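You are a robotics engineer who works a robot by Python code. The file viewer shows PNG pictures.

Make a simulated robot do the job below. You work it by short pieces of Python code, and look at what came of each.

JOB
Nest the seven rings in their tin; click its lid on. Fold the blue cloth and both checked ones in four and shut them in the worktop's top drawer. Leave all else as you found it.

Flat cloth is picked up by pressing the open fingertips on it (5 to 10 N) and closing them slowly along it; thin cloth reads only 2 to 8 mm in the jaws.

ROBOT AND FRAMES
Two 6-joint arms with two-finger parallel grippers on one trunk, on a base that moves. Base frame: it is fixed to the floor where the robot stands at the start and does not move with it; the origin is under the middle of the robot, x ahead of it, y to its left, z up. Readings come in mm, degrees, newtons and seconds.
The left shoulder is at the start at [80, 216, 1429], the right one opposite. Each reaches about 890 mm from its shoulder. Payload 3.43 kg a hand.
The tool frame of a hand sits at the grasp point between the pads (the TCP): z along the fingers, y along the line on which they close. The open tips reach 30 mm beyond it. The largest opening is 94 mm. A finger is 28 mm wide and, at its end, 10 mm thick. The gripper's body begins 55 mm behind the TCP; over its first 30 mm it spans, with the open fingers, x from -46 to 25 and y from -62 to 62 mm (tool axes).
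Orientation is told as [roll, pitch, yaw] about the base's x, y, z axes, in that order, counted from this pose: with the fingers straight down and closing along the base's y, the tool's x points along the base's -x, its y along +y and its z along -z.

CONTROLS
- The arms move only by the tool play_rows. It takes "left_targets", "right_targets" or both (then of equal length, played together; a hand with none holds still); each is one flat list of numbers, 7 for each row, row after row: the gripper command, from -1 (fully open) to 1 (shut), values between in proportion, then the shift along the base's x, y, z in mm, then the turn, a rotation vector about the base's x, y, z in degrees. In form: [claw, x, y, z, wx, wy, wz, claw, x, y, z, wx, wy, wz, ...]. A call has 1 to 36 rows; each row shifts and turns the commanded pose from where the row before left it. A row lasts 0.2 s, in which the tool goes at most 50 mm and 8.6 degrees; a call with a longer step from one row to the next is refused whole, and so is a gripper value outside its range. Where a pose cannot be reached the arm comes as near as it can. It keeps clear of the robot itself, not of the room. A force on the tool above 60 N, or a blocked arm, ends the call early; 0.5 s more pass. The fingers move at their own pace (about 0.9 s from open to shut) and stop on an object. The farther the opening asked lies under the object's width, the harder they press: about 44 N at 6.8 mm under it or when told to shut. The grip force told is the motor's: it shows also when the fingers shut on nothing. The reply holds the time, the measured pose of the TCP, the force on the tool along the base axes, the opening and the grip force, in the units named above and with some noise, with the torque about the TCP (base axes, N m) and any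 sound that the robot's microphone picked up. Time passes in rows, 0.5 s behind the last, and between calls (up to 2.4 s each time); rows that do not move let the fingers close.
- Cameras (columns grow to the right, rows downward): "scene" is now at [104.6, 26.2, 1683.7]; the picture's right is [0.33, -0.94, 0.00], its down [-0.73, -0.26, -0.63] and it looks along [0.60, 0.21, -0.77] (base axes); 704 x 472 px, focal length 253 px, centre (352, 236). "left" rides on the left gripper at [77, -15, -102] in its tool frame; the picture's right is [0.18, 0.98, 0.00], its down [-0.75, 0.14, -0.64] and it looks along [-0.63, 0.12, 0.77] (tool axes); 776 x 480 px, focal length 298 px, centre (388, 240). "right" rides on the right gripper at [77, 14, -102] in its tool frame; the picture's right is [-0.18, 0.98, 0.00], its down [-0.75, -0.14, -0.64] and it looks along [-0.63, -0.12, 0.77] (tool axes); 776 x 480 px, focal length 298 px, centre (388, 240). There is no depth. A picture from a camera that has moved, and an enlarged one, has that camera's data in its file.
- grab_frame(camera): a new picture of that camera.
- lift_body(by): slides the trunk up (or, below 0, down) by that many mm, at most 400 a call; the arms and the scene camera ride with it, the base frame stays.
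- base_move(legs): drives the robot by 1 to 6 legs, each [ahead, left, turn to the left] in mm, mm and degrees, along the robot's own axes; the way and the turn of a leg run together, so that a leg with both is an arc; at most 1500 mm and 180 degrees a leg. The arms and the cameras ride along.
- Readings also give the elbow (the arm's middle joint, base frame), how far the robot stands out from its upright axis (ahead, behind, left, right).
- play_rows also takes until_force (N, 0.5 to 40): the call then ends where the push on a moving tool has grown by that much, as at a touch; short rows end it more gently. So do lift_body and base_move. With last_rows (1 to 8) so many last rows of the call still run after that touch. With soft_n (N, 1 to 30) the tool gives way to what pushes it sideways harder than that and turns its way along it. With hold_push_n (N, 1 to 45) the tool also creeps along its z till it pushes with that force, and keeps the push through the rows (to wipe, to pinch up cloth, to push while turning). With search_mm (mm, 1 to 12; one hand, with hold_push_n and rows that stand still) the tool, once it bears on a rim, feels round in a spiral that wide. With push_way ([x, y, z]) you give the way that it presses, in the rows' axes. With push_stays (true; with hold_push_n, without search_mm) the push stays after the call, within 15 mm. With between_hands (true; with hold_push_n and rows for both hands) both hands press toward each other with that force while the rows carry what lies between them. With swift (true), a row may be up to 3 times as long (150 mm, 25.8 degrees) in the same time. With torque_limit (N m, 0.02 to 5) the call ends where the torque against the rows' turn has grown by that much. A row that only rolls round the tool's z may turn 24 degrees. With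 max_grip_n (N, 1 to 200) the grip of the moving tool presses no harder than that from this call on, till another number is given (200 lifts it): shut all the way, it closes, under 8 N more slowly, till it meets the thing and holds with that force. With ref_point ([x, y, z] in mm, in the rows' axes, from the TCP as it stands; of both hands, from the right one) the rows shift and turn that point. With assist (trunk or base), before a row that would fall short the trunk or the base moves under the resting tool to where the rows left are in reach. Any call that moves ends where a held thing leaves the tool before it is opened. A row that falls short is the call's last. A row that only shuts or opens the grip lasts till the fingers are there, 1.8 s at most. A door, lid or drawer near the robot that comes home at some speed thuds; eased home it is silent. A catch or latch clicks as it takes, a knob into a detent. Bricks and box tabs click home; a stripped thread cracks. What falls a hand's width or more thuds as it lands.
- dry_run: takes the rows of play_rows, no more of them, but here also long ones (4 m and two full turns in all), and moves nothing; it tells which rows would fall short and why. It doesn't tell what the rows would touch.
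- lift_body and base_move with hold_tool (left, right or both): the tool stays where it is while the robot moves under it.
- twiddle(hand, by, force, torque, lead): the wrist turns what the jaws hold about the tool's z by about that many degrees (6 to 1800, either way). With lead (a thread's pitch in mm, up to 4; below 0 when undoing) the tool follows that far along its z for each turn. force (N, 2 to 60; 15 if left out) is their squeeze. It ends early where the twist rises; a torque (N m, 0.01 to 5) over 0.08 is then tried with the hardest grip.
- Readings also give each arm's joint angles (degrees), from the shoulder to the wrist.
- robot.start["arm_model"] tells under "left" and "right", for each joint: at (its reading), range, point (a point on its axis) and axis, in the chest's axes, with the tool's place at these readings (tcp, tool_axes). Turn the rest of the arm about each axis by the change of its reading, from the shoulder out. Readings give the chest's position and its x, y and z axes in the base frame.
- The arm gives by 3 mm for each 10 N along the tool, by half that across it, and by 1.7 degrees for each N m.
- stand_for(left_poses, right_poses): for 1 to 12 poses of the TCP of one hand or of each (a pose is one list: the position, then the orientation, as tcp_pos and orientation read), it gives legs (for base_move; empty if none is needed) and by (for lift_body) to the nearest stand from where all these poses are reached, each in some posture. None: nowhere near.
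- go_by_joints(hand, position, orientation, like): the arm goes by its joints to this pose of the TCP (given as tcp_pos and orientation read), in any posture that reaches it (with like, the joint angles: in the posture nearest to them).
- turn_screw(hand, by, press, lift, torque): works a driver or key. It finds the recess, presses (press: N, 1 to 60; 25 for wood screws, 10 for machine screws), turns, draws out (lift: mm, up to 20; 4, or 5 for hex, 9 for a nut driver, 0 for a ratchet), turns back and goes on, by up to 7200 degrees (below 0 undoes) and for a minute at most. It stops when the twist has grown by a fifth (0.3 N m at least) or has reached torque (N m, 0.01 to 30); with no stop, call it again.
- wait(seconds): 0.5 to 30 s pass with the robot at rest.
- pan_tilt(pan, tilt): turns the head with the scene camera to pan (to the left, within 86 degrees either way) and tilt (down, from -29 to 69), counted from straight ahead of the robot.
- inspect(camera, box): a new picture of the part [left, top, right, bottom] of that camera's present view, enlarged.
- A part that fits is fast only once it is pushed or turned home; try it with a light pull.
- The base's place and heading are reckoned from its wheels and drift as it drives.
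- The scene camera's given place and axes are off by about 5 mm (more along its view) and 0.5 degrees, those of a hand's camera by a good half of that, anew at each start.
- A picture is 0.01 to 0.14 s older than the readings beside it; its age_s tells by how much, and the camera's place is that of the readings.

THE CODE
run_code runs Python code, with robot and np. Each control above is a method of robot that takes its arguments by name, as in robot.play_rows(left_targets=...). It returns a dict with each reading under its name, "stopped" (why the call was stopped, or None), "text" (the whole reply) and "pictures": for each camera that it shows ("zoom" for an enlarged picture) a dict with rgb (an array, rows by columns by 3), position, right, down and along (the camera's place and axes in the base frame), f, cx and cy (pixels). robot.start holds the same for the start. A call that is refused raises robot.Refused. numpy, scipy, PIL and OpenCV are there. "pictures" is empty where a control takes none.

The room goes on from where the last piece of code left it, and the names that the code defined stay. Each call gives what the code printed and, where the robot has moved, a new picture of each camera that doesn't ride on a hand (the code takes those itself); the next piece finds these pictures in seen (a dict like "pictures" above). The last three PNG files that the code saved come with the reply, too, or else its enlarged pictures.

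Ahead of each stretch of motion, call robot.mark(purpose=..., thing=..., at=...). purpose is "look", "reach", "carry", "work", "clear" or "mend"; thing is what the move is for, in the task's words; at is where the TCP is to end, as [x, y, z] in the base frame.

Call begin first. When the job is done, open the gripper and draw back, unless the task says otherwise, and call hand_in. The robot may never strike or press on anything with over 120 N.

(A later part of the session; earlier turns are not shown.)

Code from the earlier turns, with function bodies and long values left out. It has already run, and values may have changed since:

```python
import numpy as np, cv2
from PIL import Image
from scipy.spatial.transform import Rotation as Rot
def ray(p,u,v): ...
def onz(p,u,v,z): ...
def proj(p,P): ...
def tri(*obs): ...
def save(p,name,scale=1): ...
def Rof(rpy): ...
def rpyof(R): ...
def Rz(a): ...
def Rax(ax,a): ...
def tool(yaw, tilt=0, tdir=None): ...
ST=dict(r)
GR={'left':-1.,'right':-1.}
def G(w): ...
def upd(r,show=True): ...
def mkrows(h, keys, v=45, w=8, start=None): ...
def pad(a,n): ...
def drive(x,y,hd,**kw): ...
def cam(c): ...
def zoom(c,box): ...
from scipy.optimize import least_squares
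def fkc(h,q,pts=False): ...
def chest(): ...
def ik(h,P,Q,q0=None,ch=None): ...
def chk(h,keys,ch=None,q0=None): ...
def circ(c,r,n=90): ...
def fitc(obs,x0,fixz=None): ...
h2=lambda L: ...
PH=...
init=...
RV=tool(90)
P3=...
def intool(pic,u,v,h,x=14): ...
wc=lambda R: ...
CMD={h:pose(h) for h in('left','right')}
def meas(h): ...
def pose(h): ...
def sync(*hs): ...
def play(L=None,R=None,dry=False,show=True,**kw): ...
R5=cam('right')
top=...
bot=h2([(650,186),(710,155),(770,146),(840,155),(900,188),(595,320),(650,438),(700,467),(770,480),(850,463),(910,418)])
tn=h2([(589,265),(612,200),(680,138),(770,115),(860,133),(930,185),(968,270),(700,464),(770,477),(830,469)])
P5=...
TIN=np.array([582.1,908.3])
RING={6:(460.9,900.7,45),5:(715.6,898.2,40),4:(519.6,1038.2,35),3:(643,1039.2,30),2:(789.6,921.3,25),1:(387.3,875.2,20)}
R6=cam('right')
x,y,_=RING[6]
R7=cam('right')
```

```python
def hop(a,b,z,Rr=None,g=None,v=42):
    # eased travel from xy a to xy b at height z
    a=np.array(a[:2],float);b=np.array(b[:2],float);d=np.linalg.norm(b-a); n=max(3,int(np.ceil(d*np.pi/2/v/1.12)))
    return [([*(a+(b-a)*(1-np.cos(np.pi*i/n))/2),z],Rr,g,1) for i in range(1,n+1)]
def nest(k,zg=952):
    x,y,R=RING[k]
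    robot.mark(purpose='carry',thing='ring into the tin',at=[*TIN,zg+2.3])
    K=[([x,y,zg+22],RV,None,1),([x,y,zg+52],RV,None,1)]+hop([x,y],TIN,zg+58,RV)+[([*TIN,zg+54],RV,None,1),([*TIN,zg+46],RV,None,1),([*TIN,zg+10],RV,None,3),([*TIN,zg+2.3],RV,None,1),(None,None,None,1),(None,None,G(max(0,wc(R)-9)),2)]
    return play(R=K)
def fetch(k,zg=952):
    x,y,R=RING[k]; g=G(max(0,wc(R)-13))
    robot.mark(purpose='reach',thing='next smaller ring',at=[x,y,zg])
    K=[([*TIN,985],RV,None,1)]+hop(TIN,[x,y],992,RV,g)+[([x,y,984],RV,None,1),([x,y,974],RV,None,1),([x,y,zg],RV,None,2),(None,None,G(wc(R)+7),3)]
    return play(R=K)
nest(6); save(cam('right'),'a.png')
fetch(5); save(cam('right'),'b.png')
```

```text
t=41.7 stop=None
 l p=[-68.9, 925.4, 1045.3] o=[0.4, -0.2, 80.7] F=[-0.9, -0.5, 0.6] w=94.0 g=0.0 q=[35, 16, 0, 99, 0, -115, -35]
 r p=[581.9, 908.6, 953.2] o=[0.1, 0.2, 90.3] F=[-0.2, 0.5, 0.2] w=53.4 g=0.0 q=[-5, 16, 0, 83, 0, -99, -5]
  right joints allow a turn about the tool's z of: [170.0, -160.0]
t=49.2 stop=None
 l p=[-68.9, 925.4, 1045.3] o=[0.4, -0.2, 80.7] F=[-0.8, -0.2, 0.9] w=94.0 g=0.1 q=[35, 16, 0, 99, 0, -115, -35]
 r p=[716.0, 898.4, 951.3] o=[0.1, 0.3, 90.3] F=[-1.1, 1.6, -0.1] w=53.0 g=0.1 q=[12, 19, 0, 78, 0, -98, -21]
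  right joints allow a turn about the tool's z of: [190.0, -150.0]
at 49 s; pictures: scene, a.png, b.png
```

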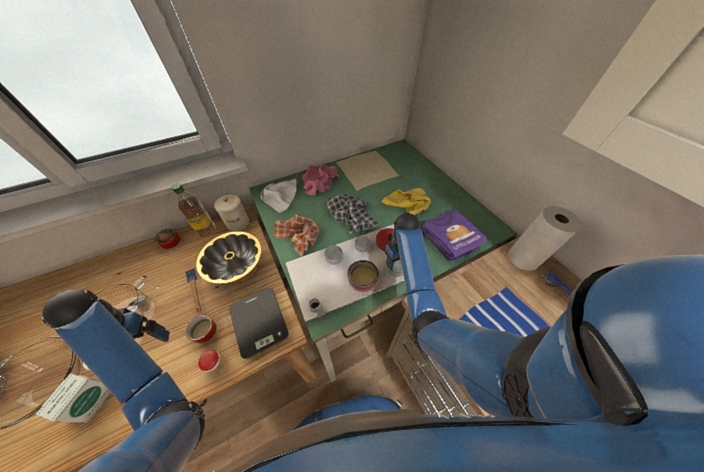

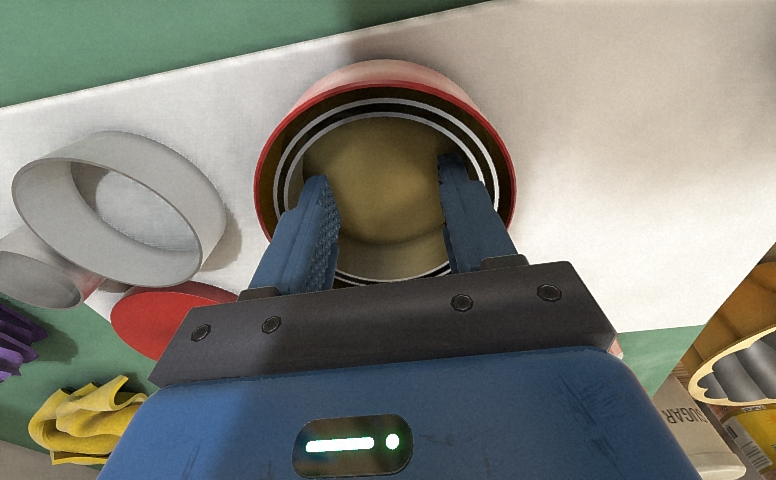

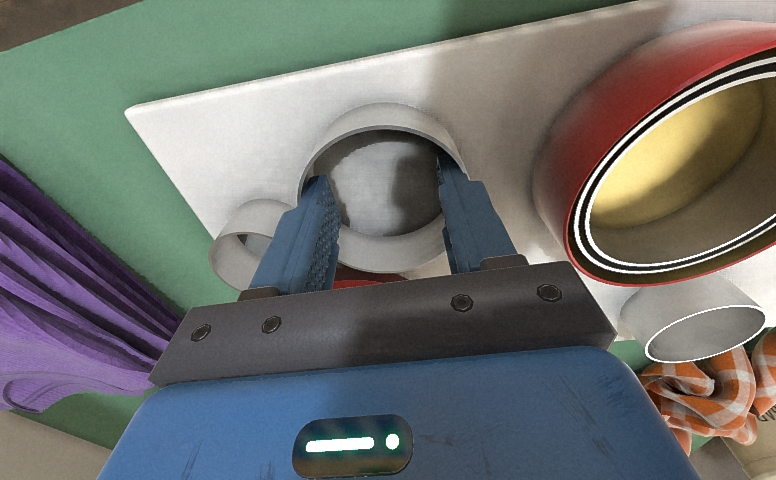

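```python
def ok(r,k): return r['stopped'] is None and abs(r['right_width']-wc(RING[k][2]))<2
r=nest(5)
if not r['stopped']:
    r=fetch(4); save(cam('right'),'a.png')
    if ok(r,4):
        r=nest(4); save(cam('right'),'b.png')
        if not r['stopped']:
            r=fetch(3); save(cam('right'),'c.png')
```

```text
t=53.2 stop=None
 l p=[-69.0, 925.2, 1045.4] o=[0.4, -0.2, 80.7] F=[-0.6, -0.4, 1.3] w=94.0 g=0.1 q=[35, 16, 0, 99, 0, -115, -35]
 r p=[581.8, 908.9, 953.7] o=[0.1, 0.3, 90.3] F=[-0.5, -0.7, 0.1] w=43.2 g=0.2 q=[-5, 16, 0, 83, 0, -99, -5]
  right joints allow a turn about the tool's z of: [170.0, -160.0]
t=61.3 stop=None
 l p=[-68.9, 925.5, 1045.2] o=[0.4, -0.2, 80.7] F=[-0.3, -0.6, 1.4] w=94.0 g=0.1 q=[35, 16, 0, 99, 0, -115, -35]
 r p=[519.4, 1038.2, 951.6] o=[0.1, 0.4, 90.3] F=[0.0, 0.6, -0.8] w=42.8 g=0.0 q=[-12, 44, 0, 37, 0, -81, 2]
  right joints allow a turn about the tool's z of: [170.0, -170.0]
t=65.0 stop=None
 l p=[-69.0, 925.2, 1045.4] o=[0.4, -0.2, 80.7] F=[-0.5, 0.2, 1.0] w=94.0 g=0.2 q=[35, 16, 0, 99, 0, -115, -35]
 r p=[582.4, 908.1, 955.0] o=[0.0, 0.2, 90.3] F=[0.0, 0.2, 1.9] w=32.8 g=0.0 q=[-5, 16, 0, 84, 0, -100, -5]
  right joints allow a turn about the tool's z of: [170.0, -160.0]
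t=72.5 stop=None
 l p=[-71.9, 917.9, 1048.2] o=[0.3, -0.7, 80.7] F=[-0.2, 1.5, 1.5] w=94.0 g=0.0 q=[35, 16, 0, 99, 0, -115, -35]
 r p=[641.9, 1036.1, 975.6] o=[-0.1, -0.4, 90.1] F=[-3.5, -18.2, 44.6] w=28.2 g=0.0 q=[0, 46, 0, 36, 0, -82, -9]
  right joints allow a turn about the tool's z of: [180.0, -160.0]
at 73 s; pictures: scene, a.png, b.png, c.png
```

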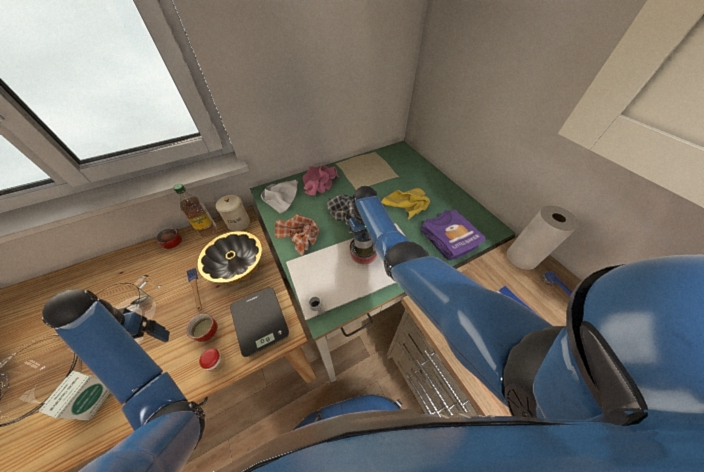

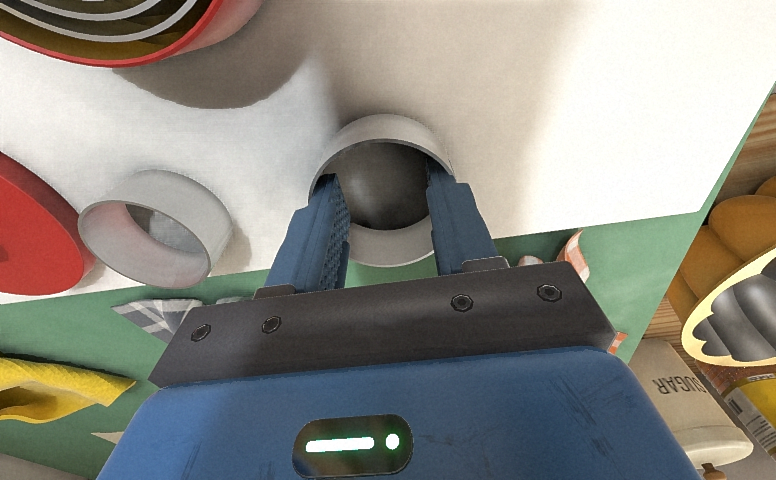

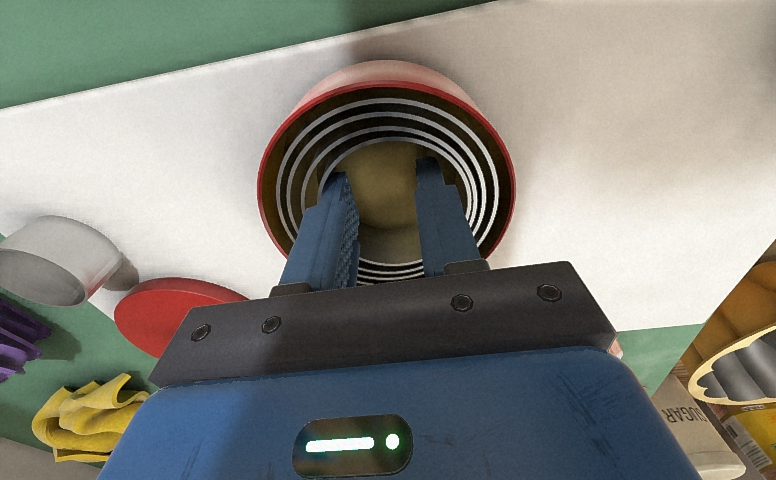

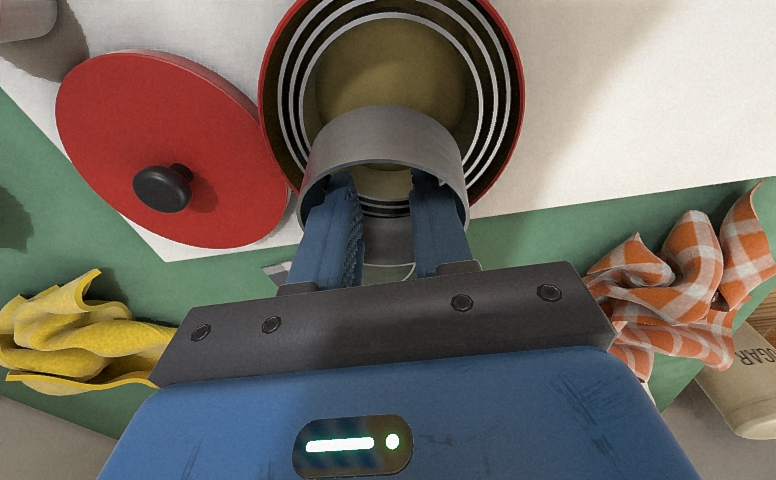

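```python
print(ST['text'])
Rm=cam('right')
b=np.array(Image.open('b.png')); save(b[40:300,240:540],'a.png',4)
save(Rm['rgb'][0:300,230:560],'c.png',4)
zoom('scene',[310,190,430,290])
save(zoom('scene',[310,190,430,290]),'b.png',1.5)
```

```text
time: 72.5
left_tcp_pos: [-71.9, 917.9, 1048.2]
left_orientation: [0.3, -0.7, 80.7]
left_wrist_force: [-0.2, 1.5, 1.5]
left_mean force: [-0.2, 1.52, 1.5]
left_ft_torque: [-0.14, 0.15, 0.03]
left_width: 94.0
left_grasp_force: 0.0
left_joint angles: [34.9, 16.5, 0.0, 99.1, -0.2, -115.1, -35.0]
left_elbow: [63.0, 651.0, 1147.0]
right_tcp_pos: [641.9, 1036.1, 975.6]
right_orientation: [-0.1, -0.4, 90.1]
right_wrist_force: [-3.5, -18.2, 44.6]
right_mean force: [-3.62, -18.52, 44.52]
right_ft_torque: [-0.29, 0.02, 0.13]
right_width: 28.2
right_grasp_force: 0.0
right_joint angles: [0.0, 45.7, 0.0, 35.9, 0.1, -81.7, -9.4]
right_elbow: [595.0, 738.0, 1258.0]
right joints allow a turn about the tool's z of: [180.0, -160.0]
trunk travel left (down, up): [-816.0, 24.0]
robot x, y, heading: [324.4, 410.2, 80.7]
stands out: [710.0, 380.0, 530.0, 350.0]
chest position: [318.3, 402.0, 1484.0]
chest axes: [[0.1621, 0.9867, 0.0082], [-0.9868, 0.1621, -0.0018], [-0.0031, -0.0078, 1.0]]
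head pan, tilt: [-15.0, 52.1]
at 76 s; pictures: a.png, c.png, b.png
```

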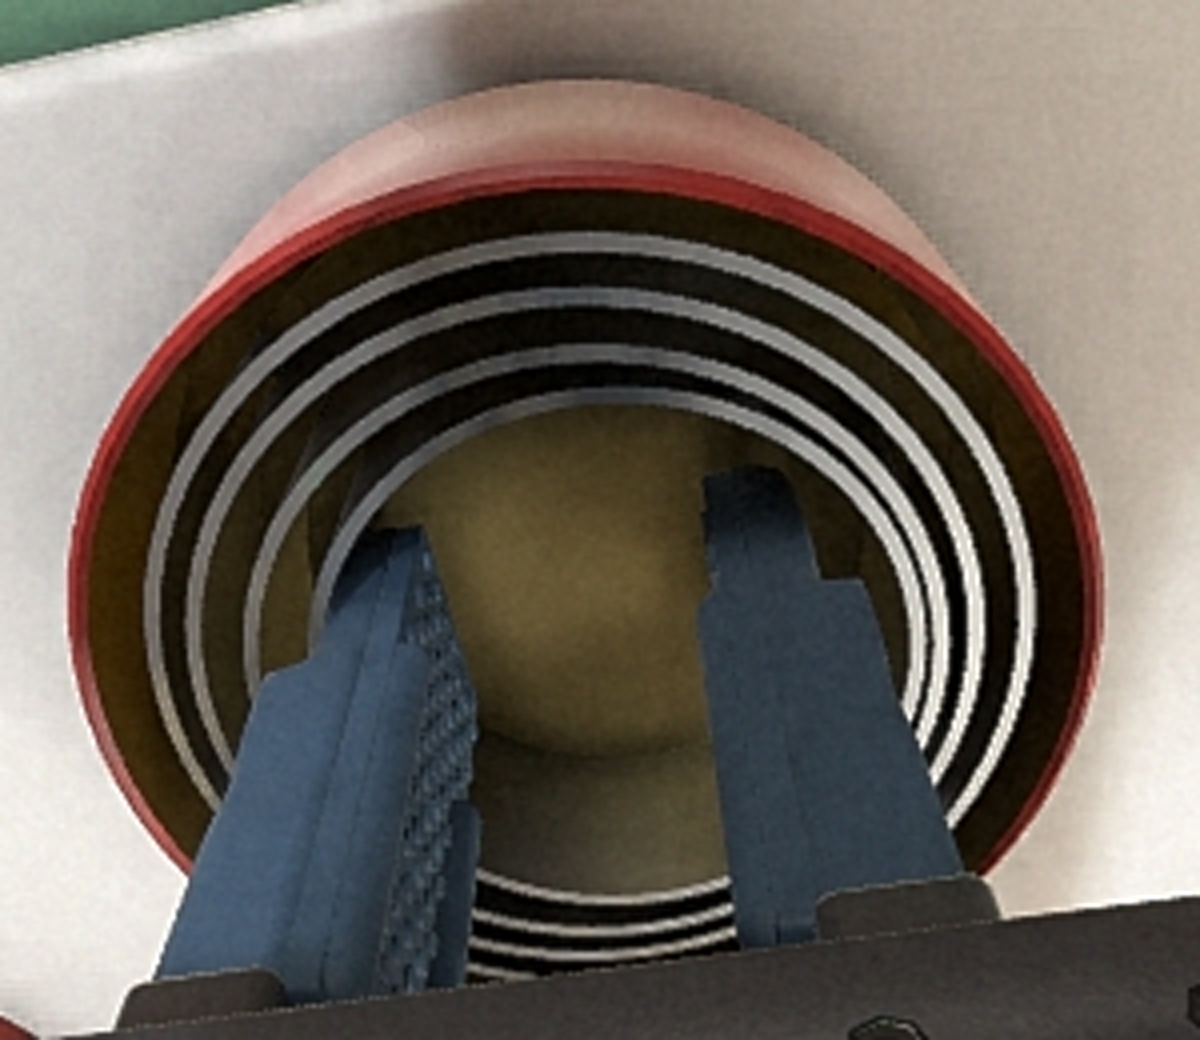

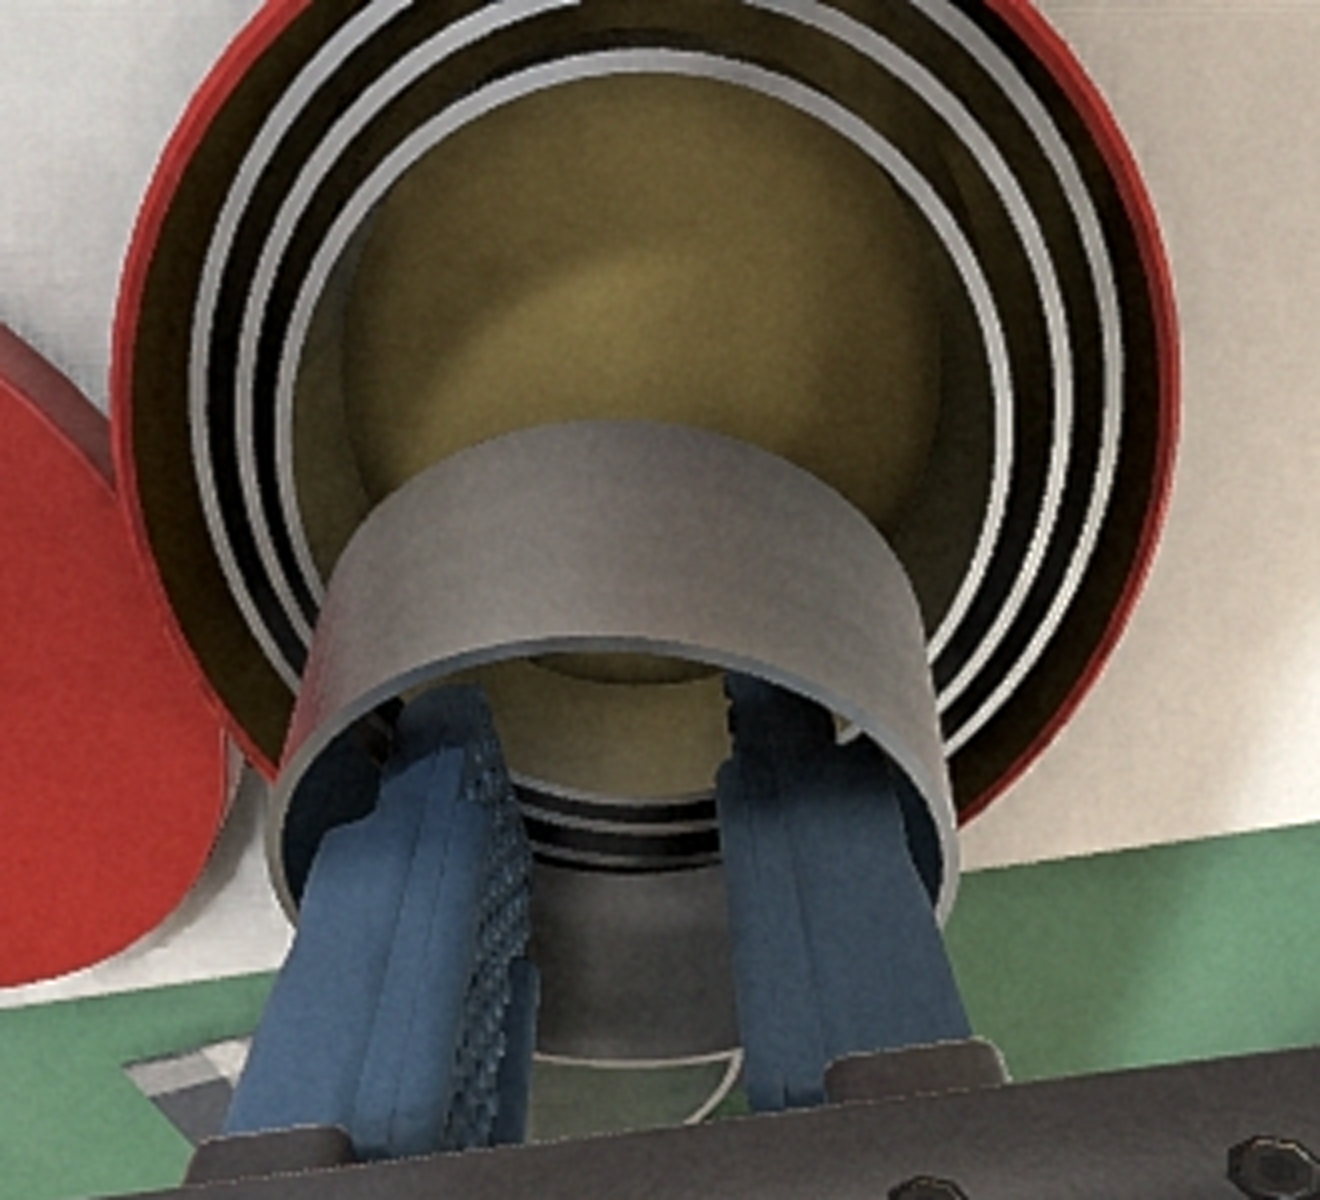

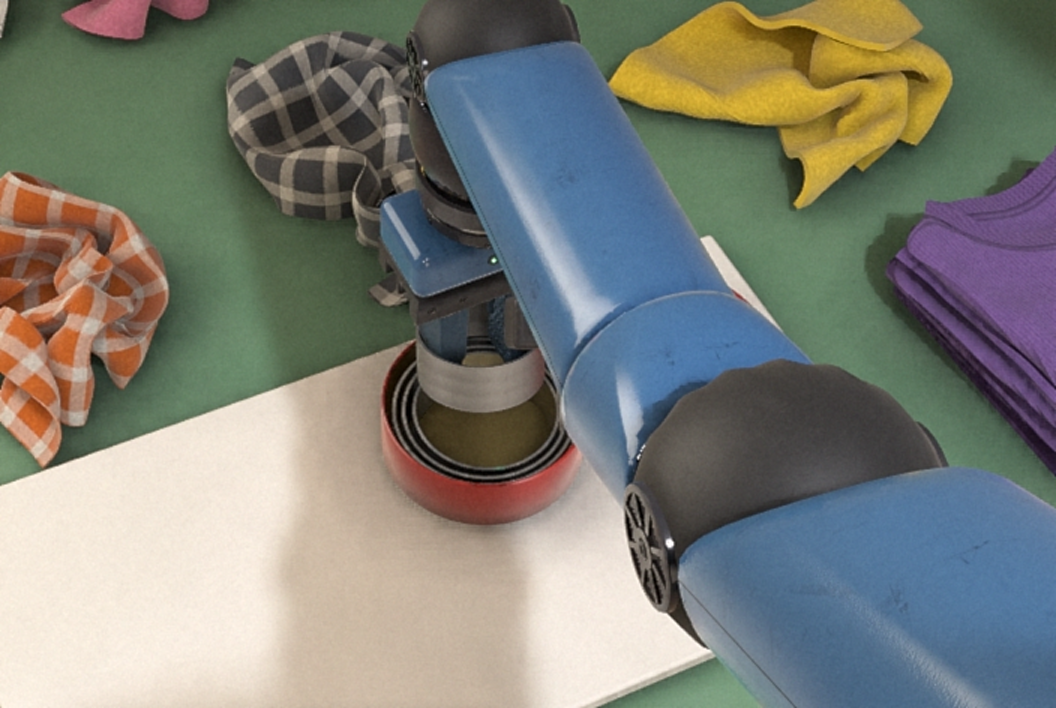

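```python
robot.mark(purpose='mend',thing='ring that stuck on the fingers',at=[643,1039,1005])
g=GR['right']
r=play(R=np.array([[g,0,0,18,0,0,0]]*3+[[g,0,0,0,0,0,0]]))
sync()
R8=cam('right'); save(R8,'a.png',2)
save(zoom('scene',[310,190,430,290]),'b.png',1.5)
```

```text
t=77.5 stop=None
 l p=[-68.6, 926.0, 1045.9] o=[0.4, -0.2, 80.7] F=[-0.3, -0.9, 2.5] w=94.0 g=0.0 q=[35, 16, 0, 99, 0, -115, -35]
 r p=[643.5, 1039.1, 1005.6] o=[0.2, 0.2, 90.1] F=[-0.3, -0.4, -0.4] w=30.9 g=0.1 q=[0, 42, 0, 49, 0, -92, -9]
  right joints allow a turn about the tool's z of: [180.0, -160.0]
at 79 s; pictures: scene, a.png, b.png
```

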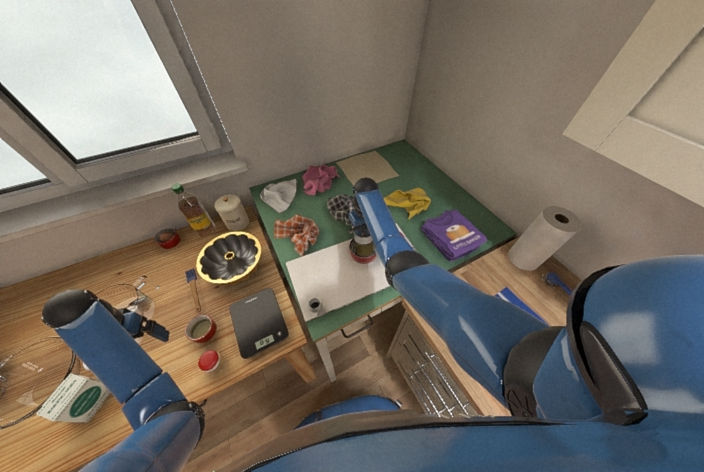

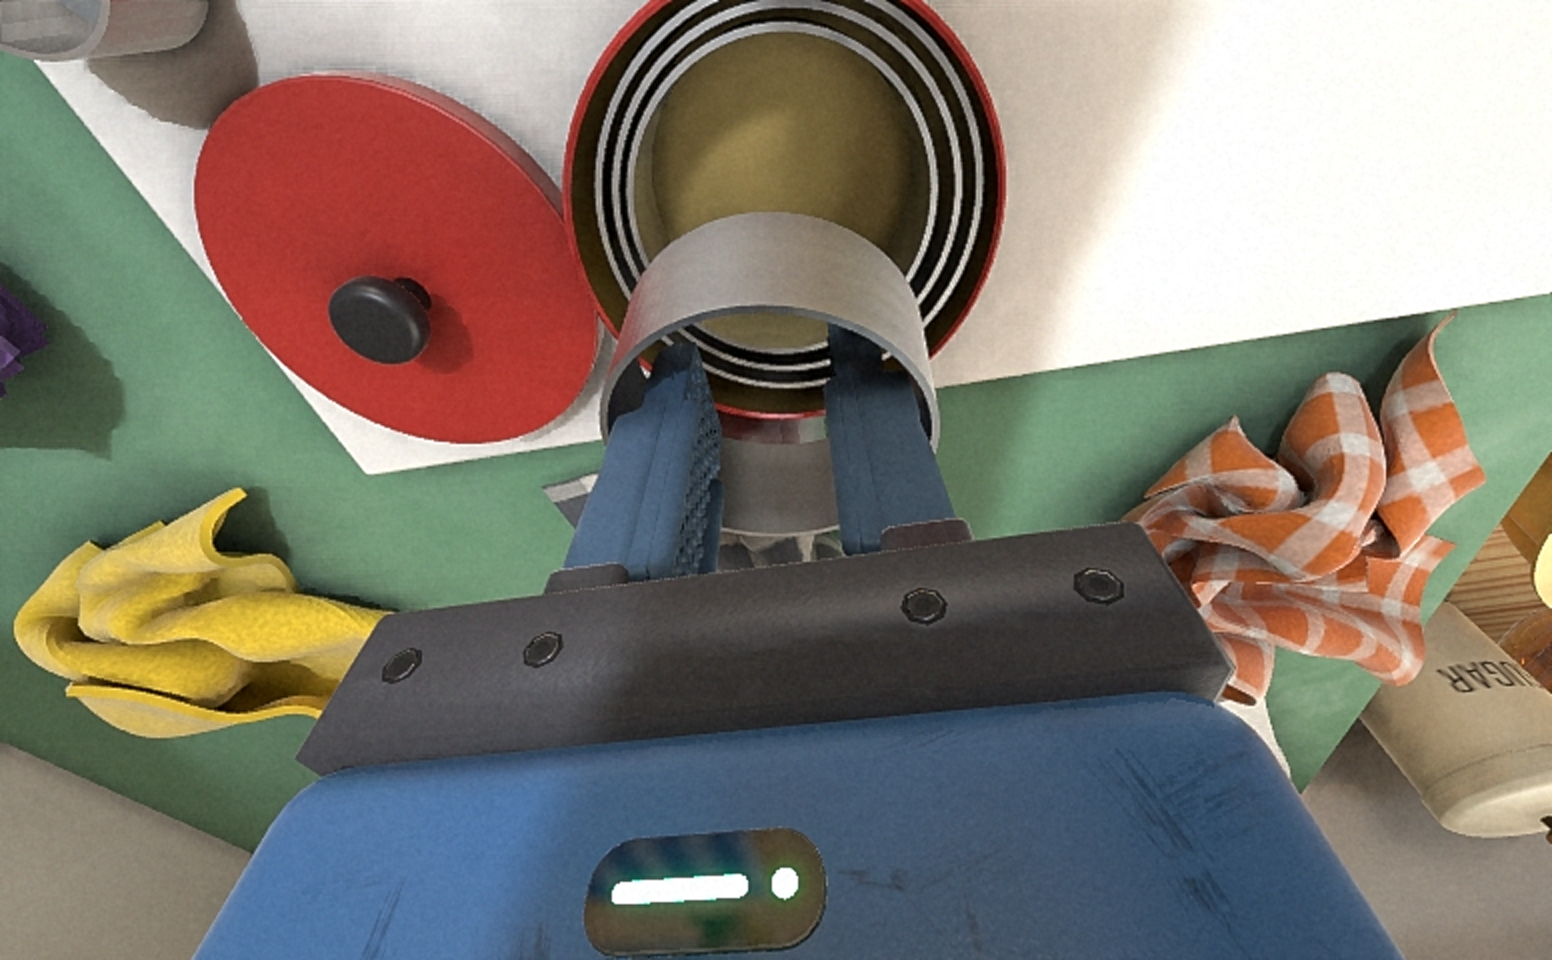

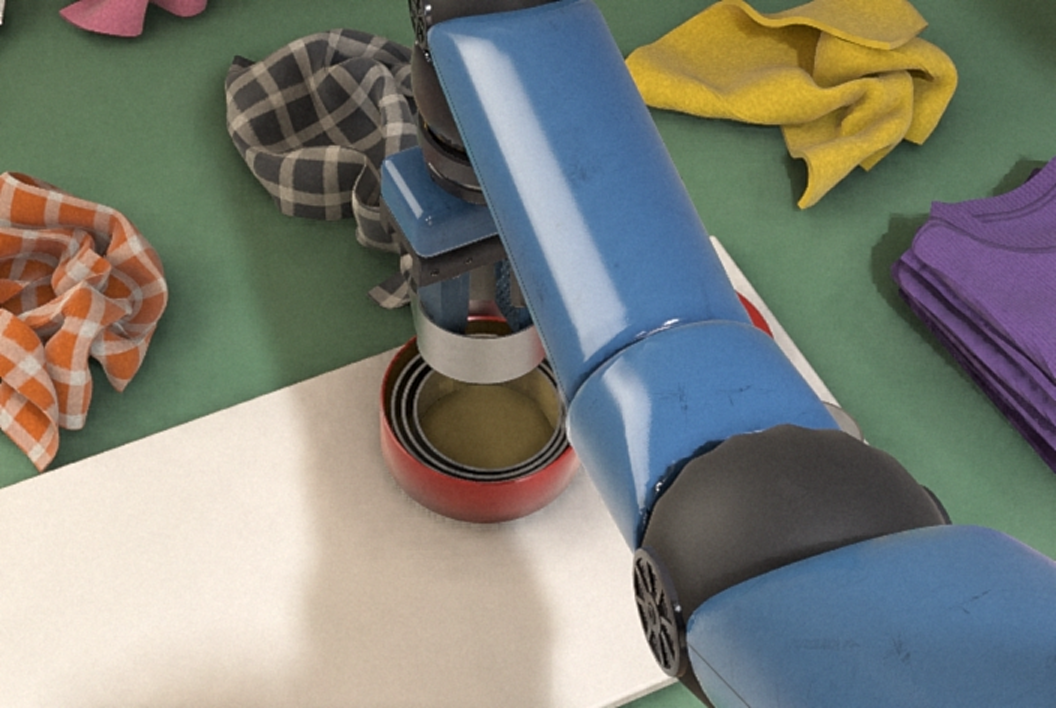

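```python
print('tin',fitc([(R8,h2([(567,190),(590,80),(645,3),(925,3),(985,85),(1002,190),(985,270),(945,340),(770,416),(590,300)]))],[640,1010,948,56],948))
print('r5',fitc([(R8,h2([(633,180),(660,95),(720,42),(785,27),(860,48),(915,105),(934,180),(915,260),(790,351),(730,343)]))],[640,1010,941,40],941))
lidp=h2([(195,205),(225,110),(320,77),(430,102),(520,170),(597,330),(575,400),(480,443),(380,420),(270,345),(215,270)])
print('lid',[fitc([(R8,lidp)],[760,1017,918,58],z) for z in(916,919,922)], fitc([(R8,lidp),PH['lid']],[760,1017,918,58]))
topp=h2([(604,425),(625,368),(680,325),(765,309),(850,324),(910,365),(937,425),(780,536),(725,530),(835,525)])
botp=h2([(650,268),(700,228),(775,212),(850,228),(900,270),(730,437),(780,444),(822,438)])
def fitring(pic,topp,botp,x0,Rt,Rb,H=34.5):
    def f(x):
        n=np.array([x[3],x[4],1]);n/=np.linalg.norm(n); res=[]
        for pts,c,RR in((topp,x[:3],Rt),(botp,x[:3]-H*n,Rb)):
            for u,v in pts:
                o,d=ray(pic,u,v); P=o+d*((c-o)@n)/(d@n); res.append(np.linalg.norm(P-c)-RR)
        return res
    s=least_squares(f,np.array(list(x0)+[0,0.])); x=s.x; n=np.array([x[3],x[4],1]);n/=np.linalg.norm(n)
    return x[:3].round(1),(x[:3]-H*n).round(1),np.degrees(n[:2]).round(1),np.round(s.fun,1)
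print(fitring(R8,topp,botp,[643,1039,1010],34.4,34.7))
```

```text
tin (array([ 636.8, 1013. ,  948. ,   55.5]), np.float64(0.7))
r5 (array([ 636.4, 1009.5,  941. ,   39.7]), np.float64(0.8))
lid [(array([ 762.4, 1018.7,  916. ,   60.2]), np.float64(1.3)), (array([ 760.3, 1017.9,  919. ,   59.3]), np.float64(1.2)), (array([ 758.2, 1017. ,  922. ,   58.3]), np.float64(1.2))] (array([ 759.7, 1017.6,  920. ,   58.9]), np.float64(1.3))
(array([ 644.8, 1037.9, 1003.7]), array([ 642.9, 1032.3,  969.7]), array([3.1, 9.3]), array([ 0.9, -0.1, -0.2, -0.6, -0.4, -0.1,  0.7, -0.4, -0.6, -1.4,  0.6,
       -0.1, -0.3,  0.4,  1. ,  0.6,  0.8,  0.9]))
at 79 s; pictures: none, as the robot has not moved
```

```python
p,R=pose('right')
n=np.array([0.054,0.162,1]);n/=np.linalg.norm(n)
ax=np.cross(n,[0,0,1]); Q=Rax(ax,np.degrees(np.arcsin(np.linalg.norm(ax))))
bl=R.T@(np.array([642.9,1032.3,969.7])-p)
Rn=Q@R; pn=np.array([636.4,1009.5,953])-Rn@bl
print(pn,rpyof(Rn))
robot.mark(purpose='mend',thing='fourth ring back into the tin',at=pn.tolist())
play(R=[(pn+[0,2,8],Rn,None,3),(pn,Rn,None,1),(None,None,None,1)])
R9=cam('right'); save(R9['rgb'][0:320,220:560],'a.png',4)
```

```text
[ 635.05909703 1010.4772911   989.50557329] [-2.90538524 -8.98370212 90.33862558]
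t=79.9 stop=None
 l p=[-68.8, 925.7, 1045.4] o=[0.4, -0.2, 80.7] F=[-0.4, 0.5, 2.0] w=94.0 g=0.0 q=[35, 16, 0, 99, 0, -115, -35]
 r p=[634.4, 1010.6, 989.7] o=[-3.0, -9.1, 90.3] F=[-0.2, 0.6, 0.1] w=30.9 g=0.1 q=[-1, 29, 0, 70, -2, -89, -8]
  right joints allow a turn about the tool's z of: [180.0, -160.0]
at 80 s; pictures: scene, a.png
```

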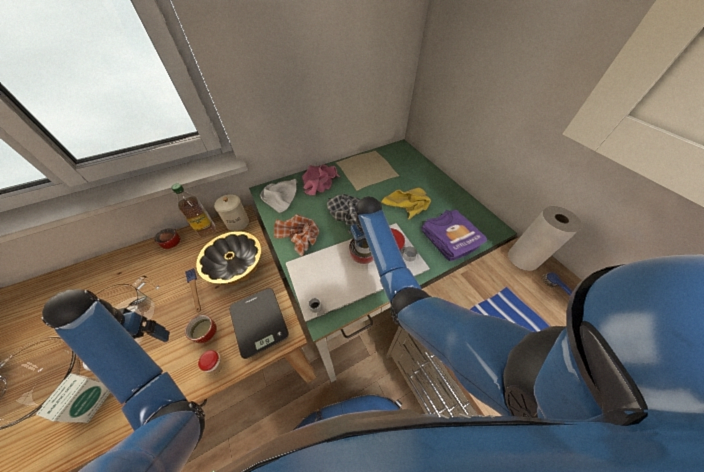

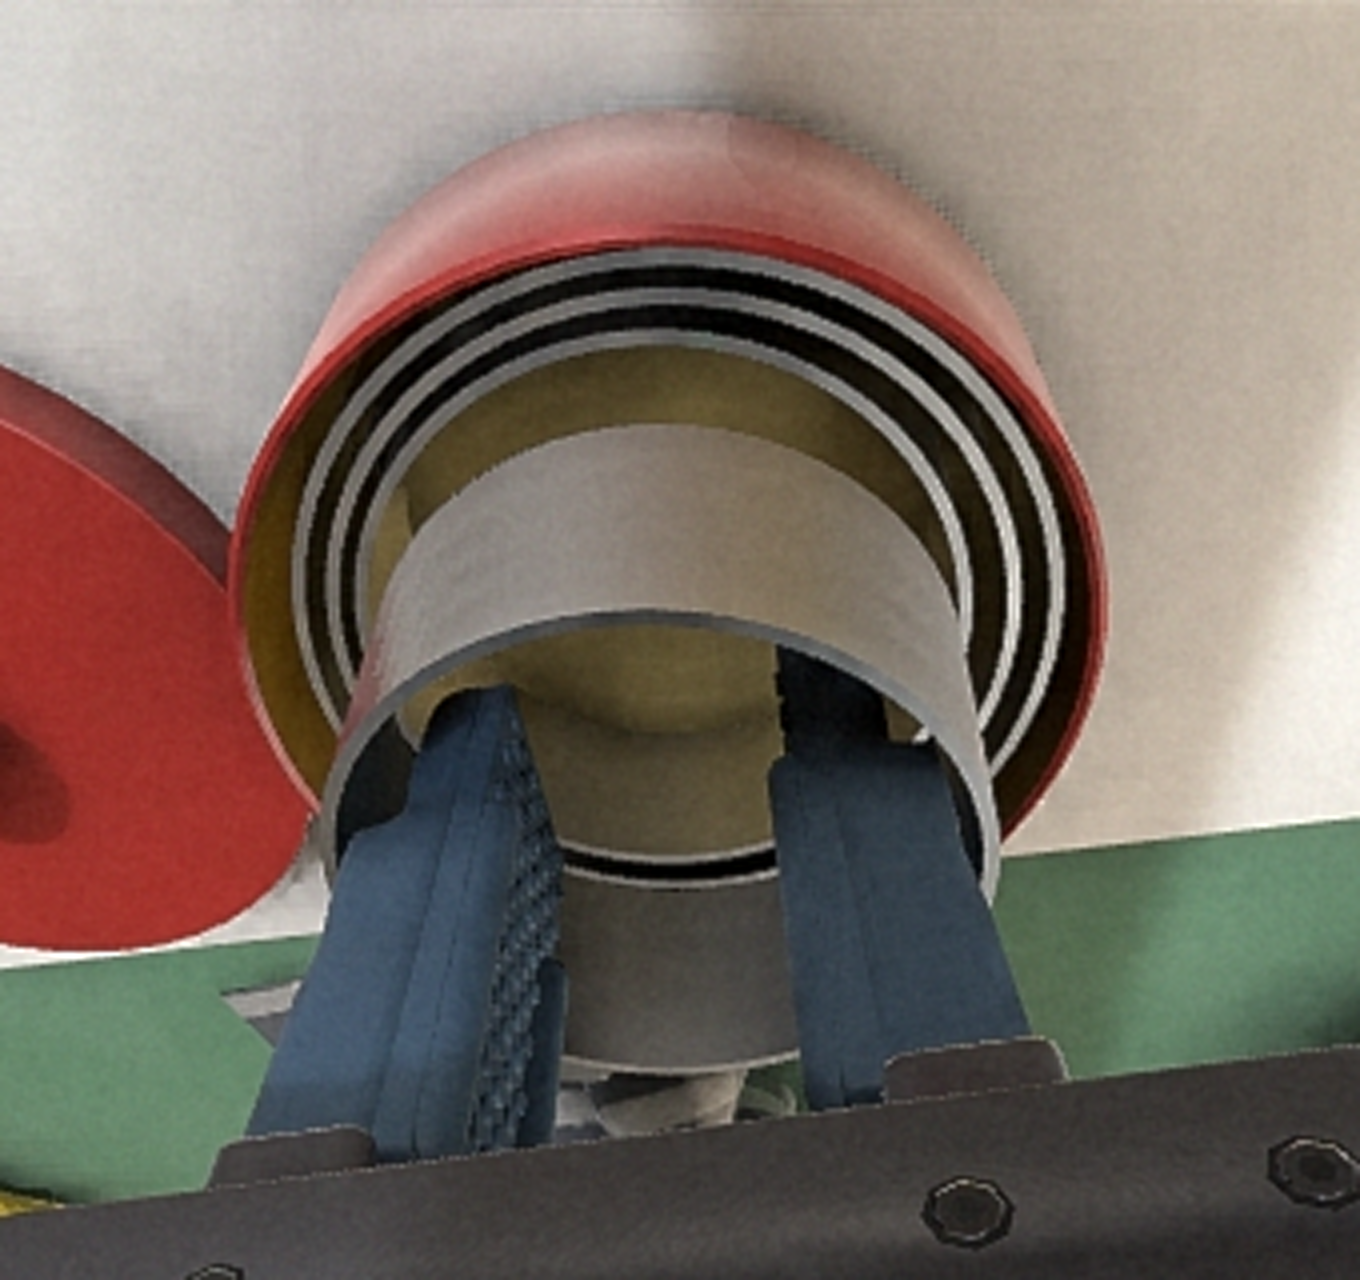

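```python
r=play(R=[(pn-[0,0,42],None,None,7)],until_force=7)
save(cam('right')['rgb'][0:320,220:560],'a.png',2.5)
if not r['stopped']:
    play(R=[(None,None,G(14),3)])
    save(cam('right')['rgb'][0:320,220:560],'b.png',2.5)
```

```text
t=83.7 stop=stopped in row 5 (right hand): the force on the tool changed by as much as was asked; the commanded pose now lies on the row's line, as far along as the tool got
 l p=[-68.8, 925.8, 1045.1] o=[0.4, -0.2, 80.7] F=[-0.1, 0.5, 2.2] w=94.0 g=0.1 q=[35, 16, 0, 99, 0, -115, -35]
 r p=[634.8, 1011.1, 970.7] o=[-3.0, -9.0, 90.3] F=[-0.7, 0.0, 0.4] w=31.1 g=0.1 q=[-1, 29, 0, 66, -2, -85, -8]
  right joints allow a turn about the tool's z of: [180.0, -160.0] | stopped in row 5 (right hand): the force on the tool changed by as much as was asked; the commanded pose now lies on the row's line, as far along as the tool got
at 84 s; pictures: scene, a.png
```

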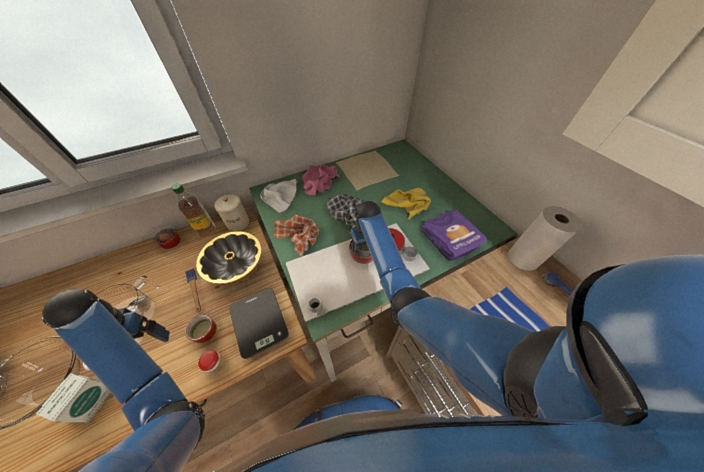

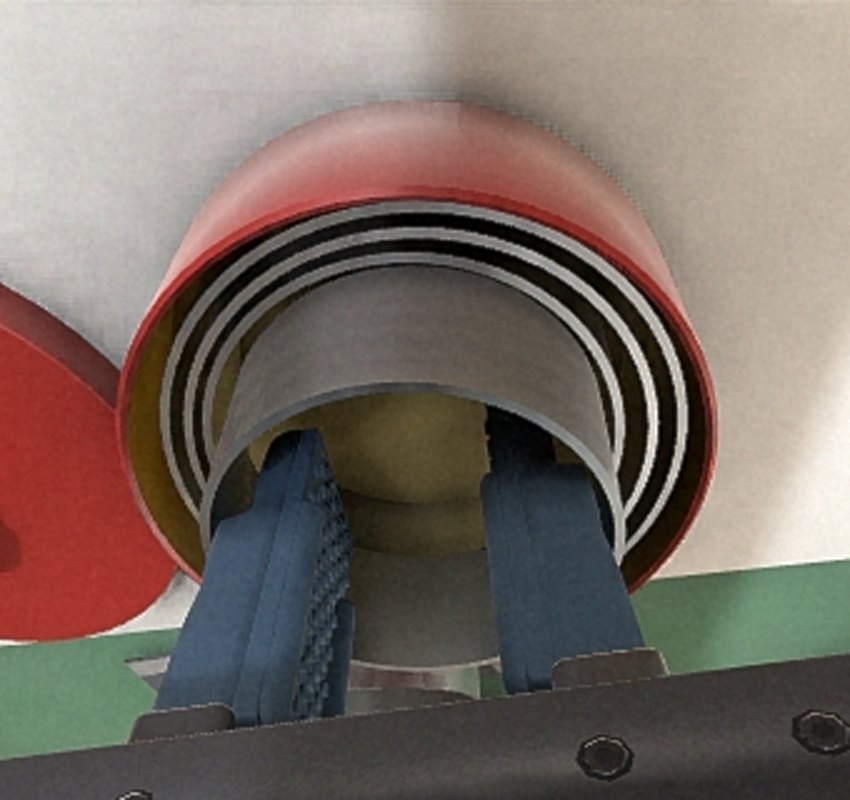

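```python
p,R=pose('right')
r=play(R=[(p-[0,0,23],None,None,5)],until_force=12)
save(cam('right')['rgb'][0:320,220:560],'a.png',2.5)
play(R=[(None,None,G(14),3)])
save(cam('right')['rgb'][0:320,220:560],'b.png',2.5)
```

```text
t=87.3 stop=None
 l p=[-68.9, 924.9, 1045.6] o=[0.4, -0.3, 80.7] F=[-0.5, 0.9, 1.9] w=94.0 g=0.1 q=[35, 16, 0, 99, 0, -115, -35]
 r p=[634.9, 1009.7, 949.0] o=[-3.0, -9.1, 90.4] F=[-0.6, -0.1, 1.7] w=31.3 g=0.2 q=[-1, 29, 0, 61, -2, -81, -8]
  right joints allow a turn about the tool's z of: [180.0, -160.0]
t=89.4 stop=None
 l p=[-68.9, 925.4, 1045.3] o=[0.4, -0.2, 80.7] F=[-0.7, 0.7, 1.8] w=94.0 g=0.1 q=[35, 16, 0, 99, 0, -115, -35]
 r p=[634.6, 1010.0, 948.5] o=[-2.8, -9.0, 90.4] F=[-1.4, -0.8, 0.8] w=14.3 g=0.0 q=[-1, 29, 0, 61, -2, -81, -8]
  right joints allow a turn about the tool's z of: [180.0, -160.0]
at 89 s; pictures: scene, a.png, b.png
```

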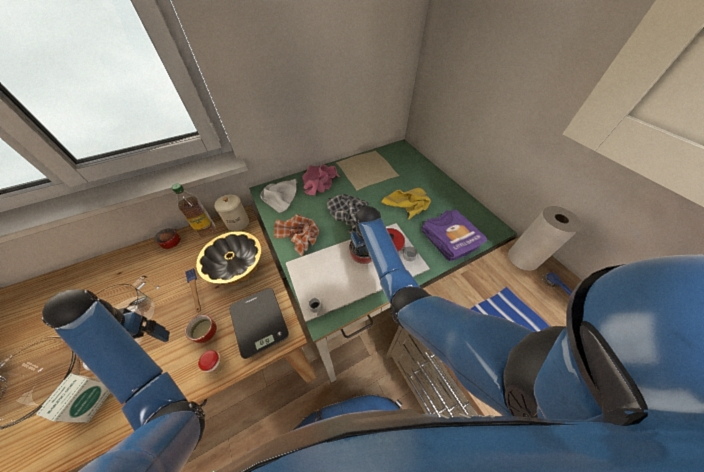

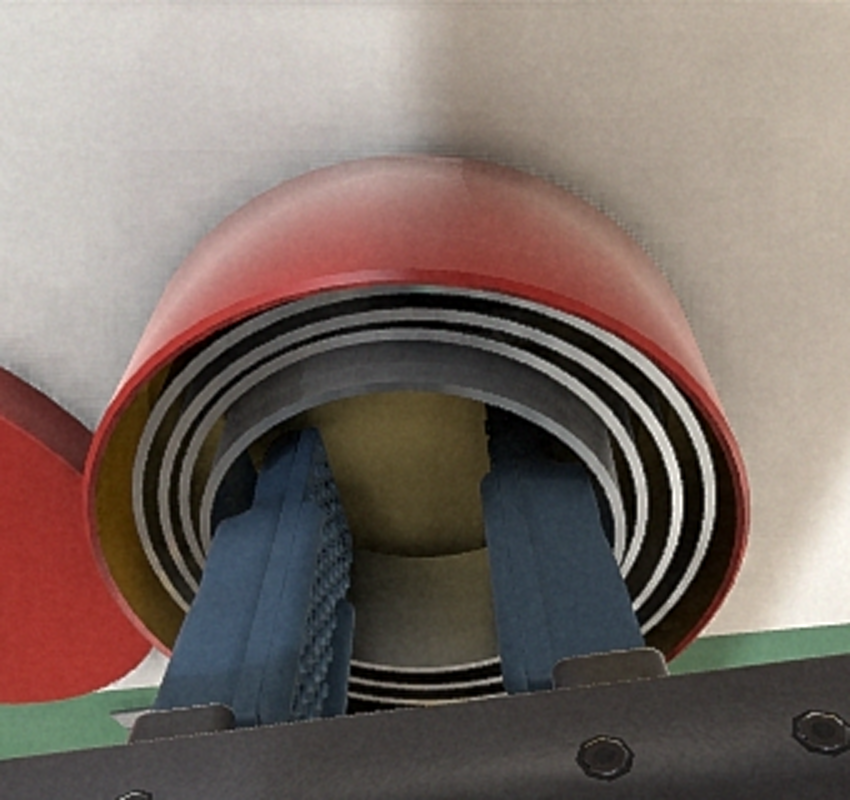

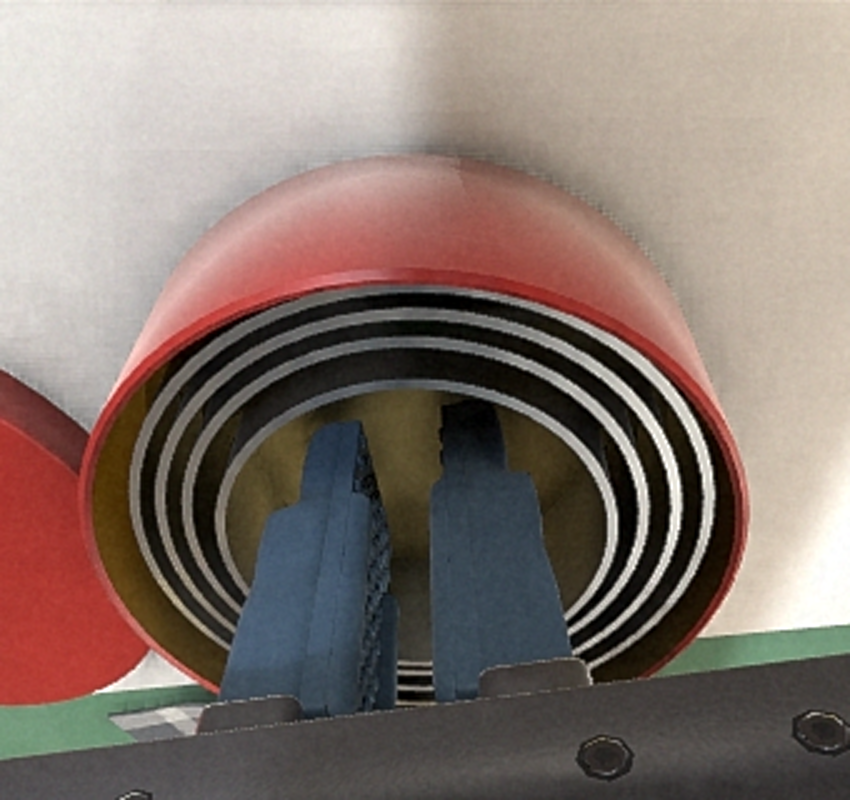

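```python
p,R=pose('right')
RT=tool(90,9)
K=[(p+[0,0,42],None,None,2),([641,1035,1004],RT,G(82),1),([650,1075,1006],RT,None,2),([652,1082,1006],RT,None,1)]
chk('right',K+[([655,1100,945],RT)])
robot.mark(purpose='reach',thing='fifth ring',at=[655,1100,950])
play(R=K)
R10=cam('right'); save(R10,'a.png',2)
Z10=zoom('scene',[320,195,410,285]); save(Z10,'b.png',1.5)
```

```text
r [635, 1011, 990] q [-1, 29, 0, 69, -2, -89, -8] err 0.0 margin 26
r [641, 1035, 1004] q [0, 34, 0, 63, 1, -88, -10] err 0.0 margin 27
r [650, 1075, 1006] q [1, 44, 0, 46, 2, -81, -10] err 0.0 margin 34
r [652, 1082, 1006] q [1, 46, 0, 41, 2, -79, -10] err 0.0 margin 36
r [655, 1100, 945] q [1, 55, 0, 12, 2, -55, -11] err 16.2 margin 10
t=91.1 stop=None
 l p=[-68.8, 925.4, 1045.3] o=[0.4, -0.2, 80.7] F=[-1.2, 0.5, 2.0] w=94.0 g=0.2 q=[35, 16, 0, 99, 0, -115, -35]
 r p=[652.2, 1080.4, 1007.2] o=[0.1, -9.1, 89.9] F=[-0.2, -0.1, 0.6] w=81.9 g=0.0 q=[1, 45, 0, 43, 2, -80, -10]
  right joints allow a turn about the tool's z of: [180.0, -160.0]
at 91 s; pictures: scene, a.png, b.png
```

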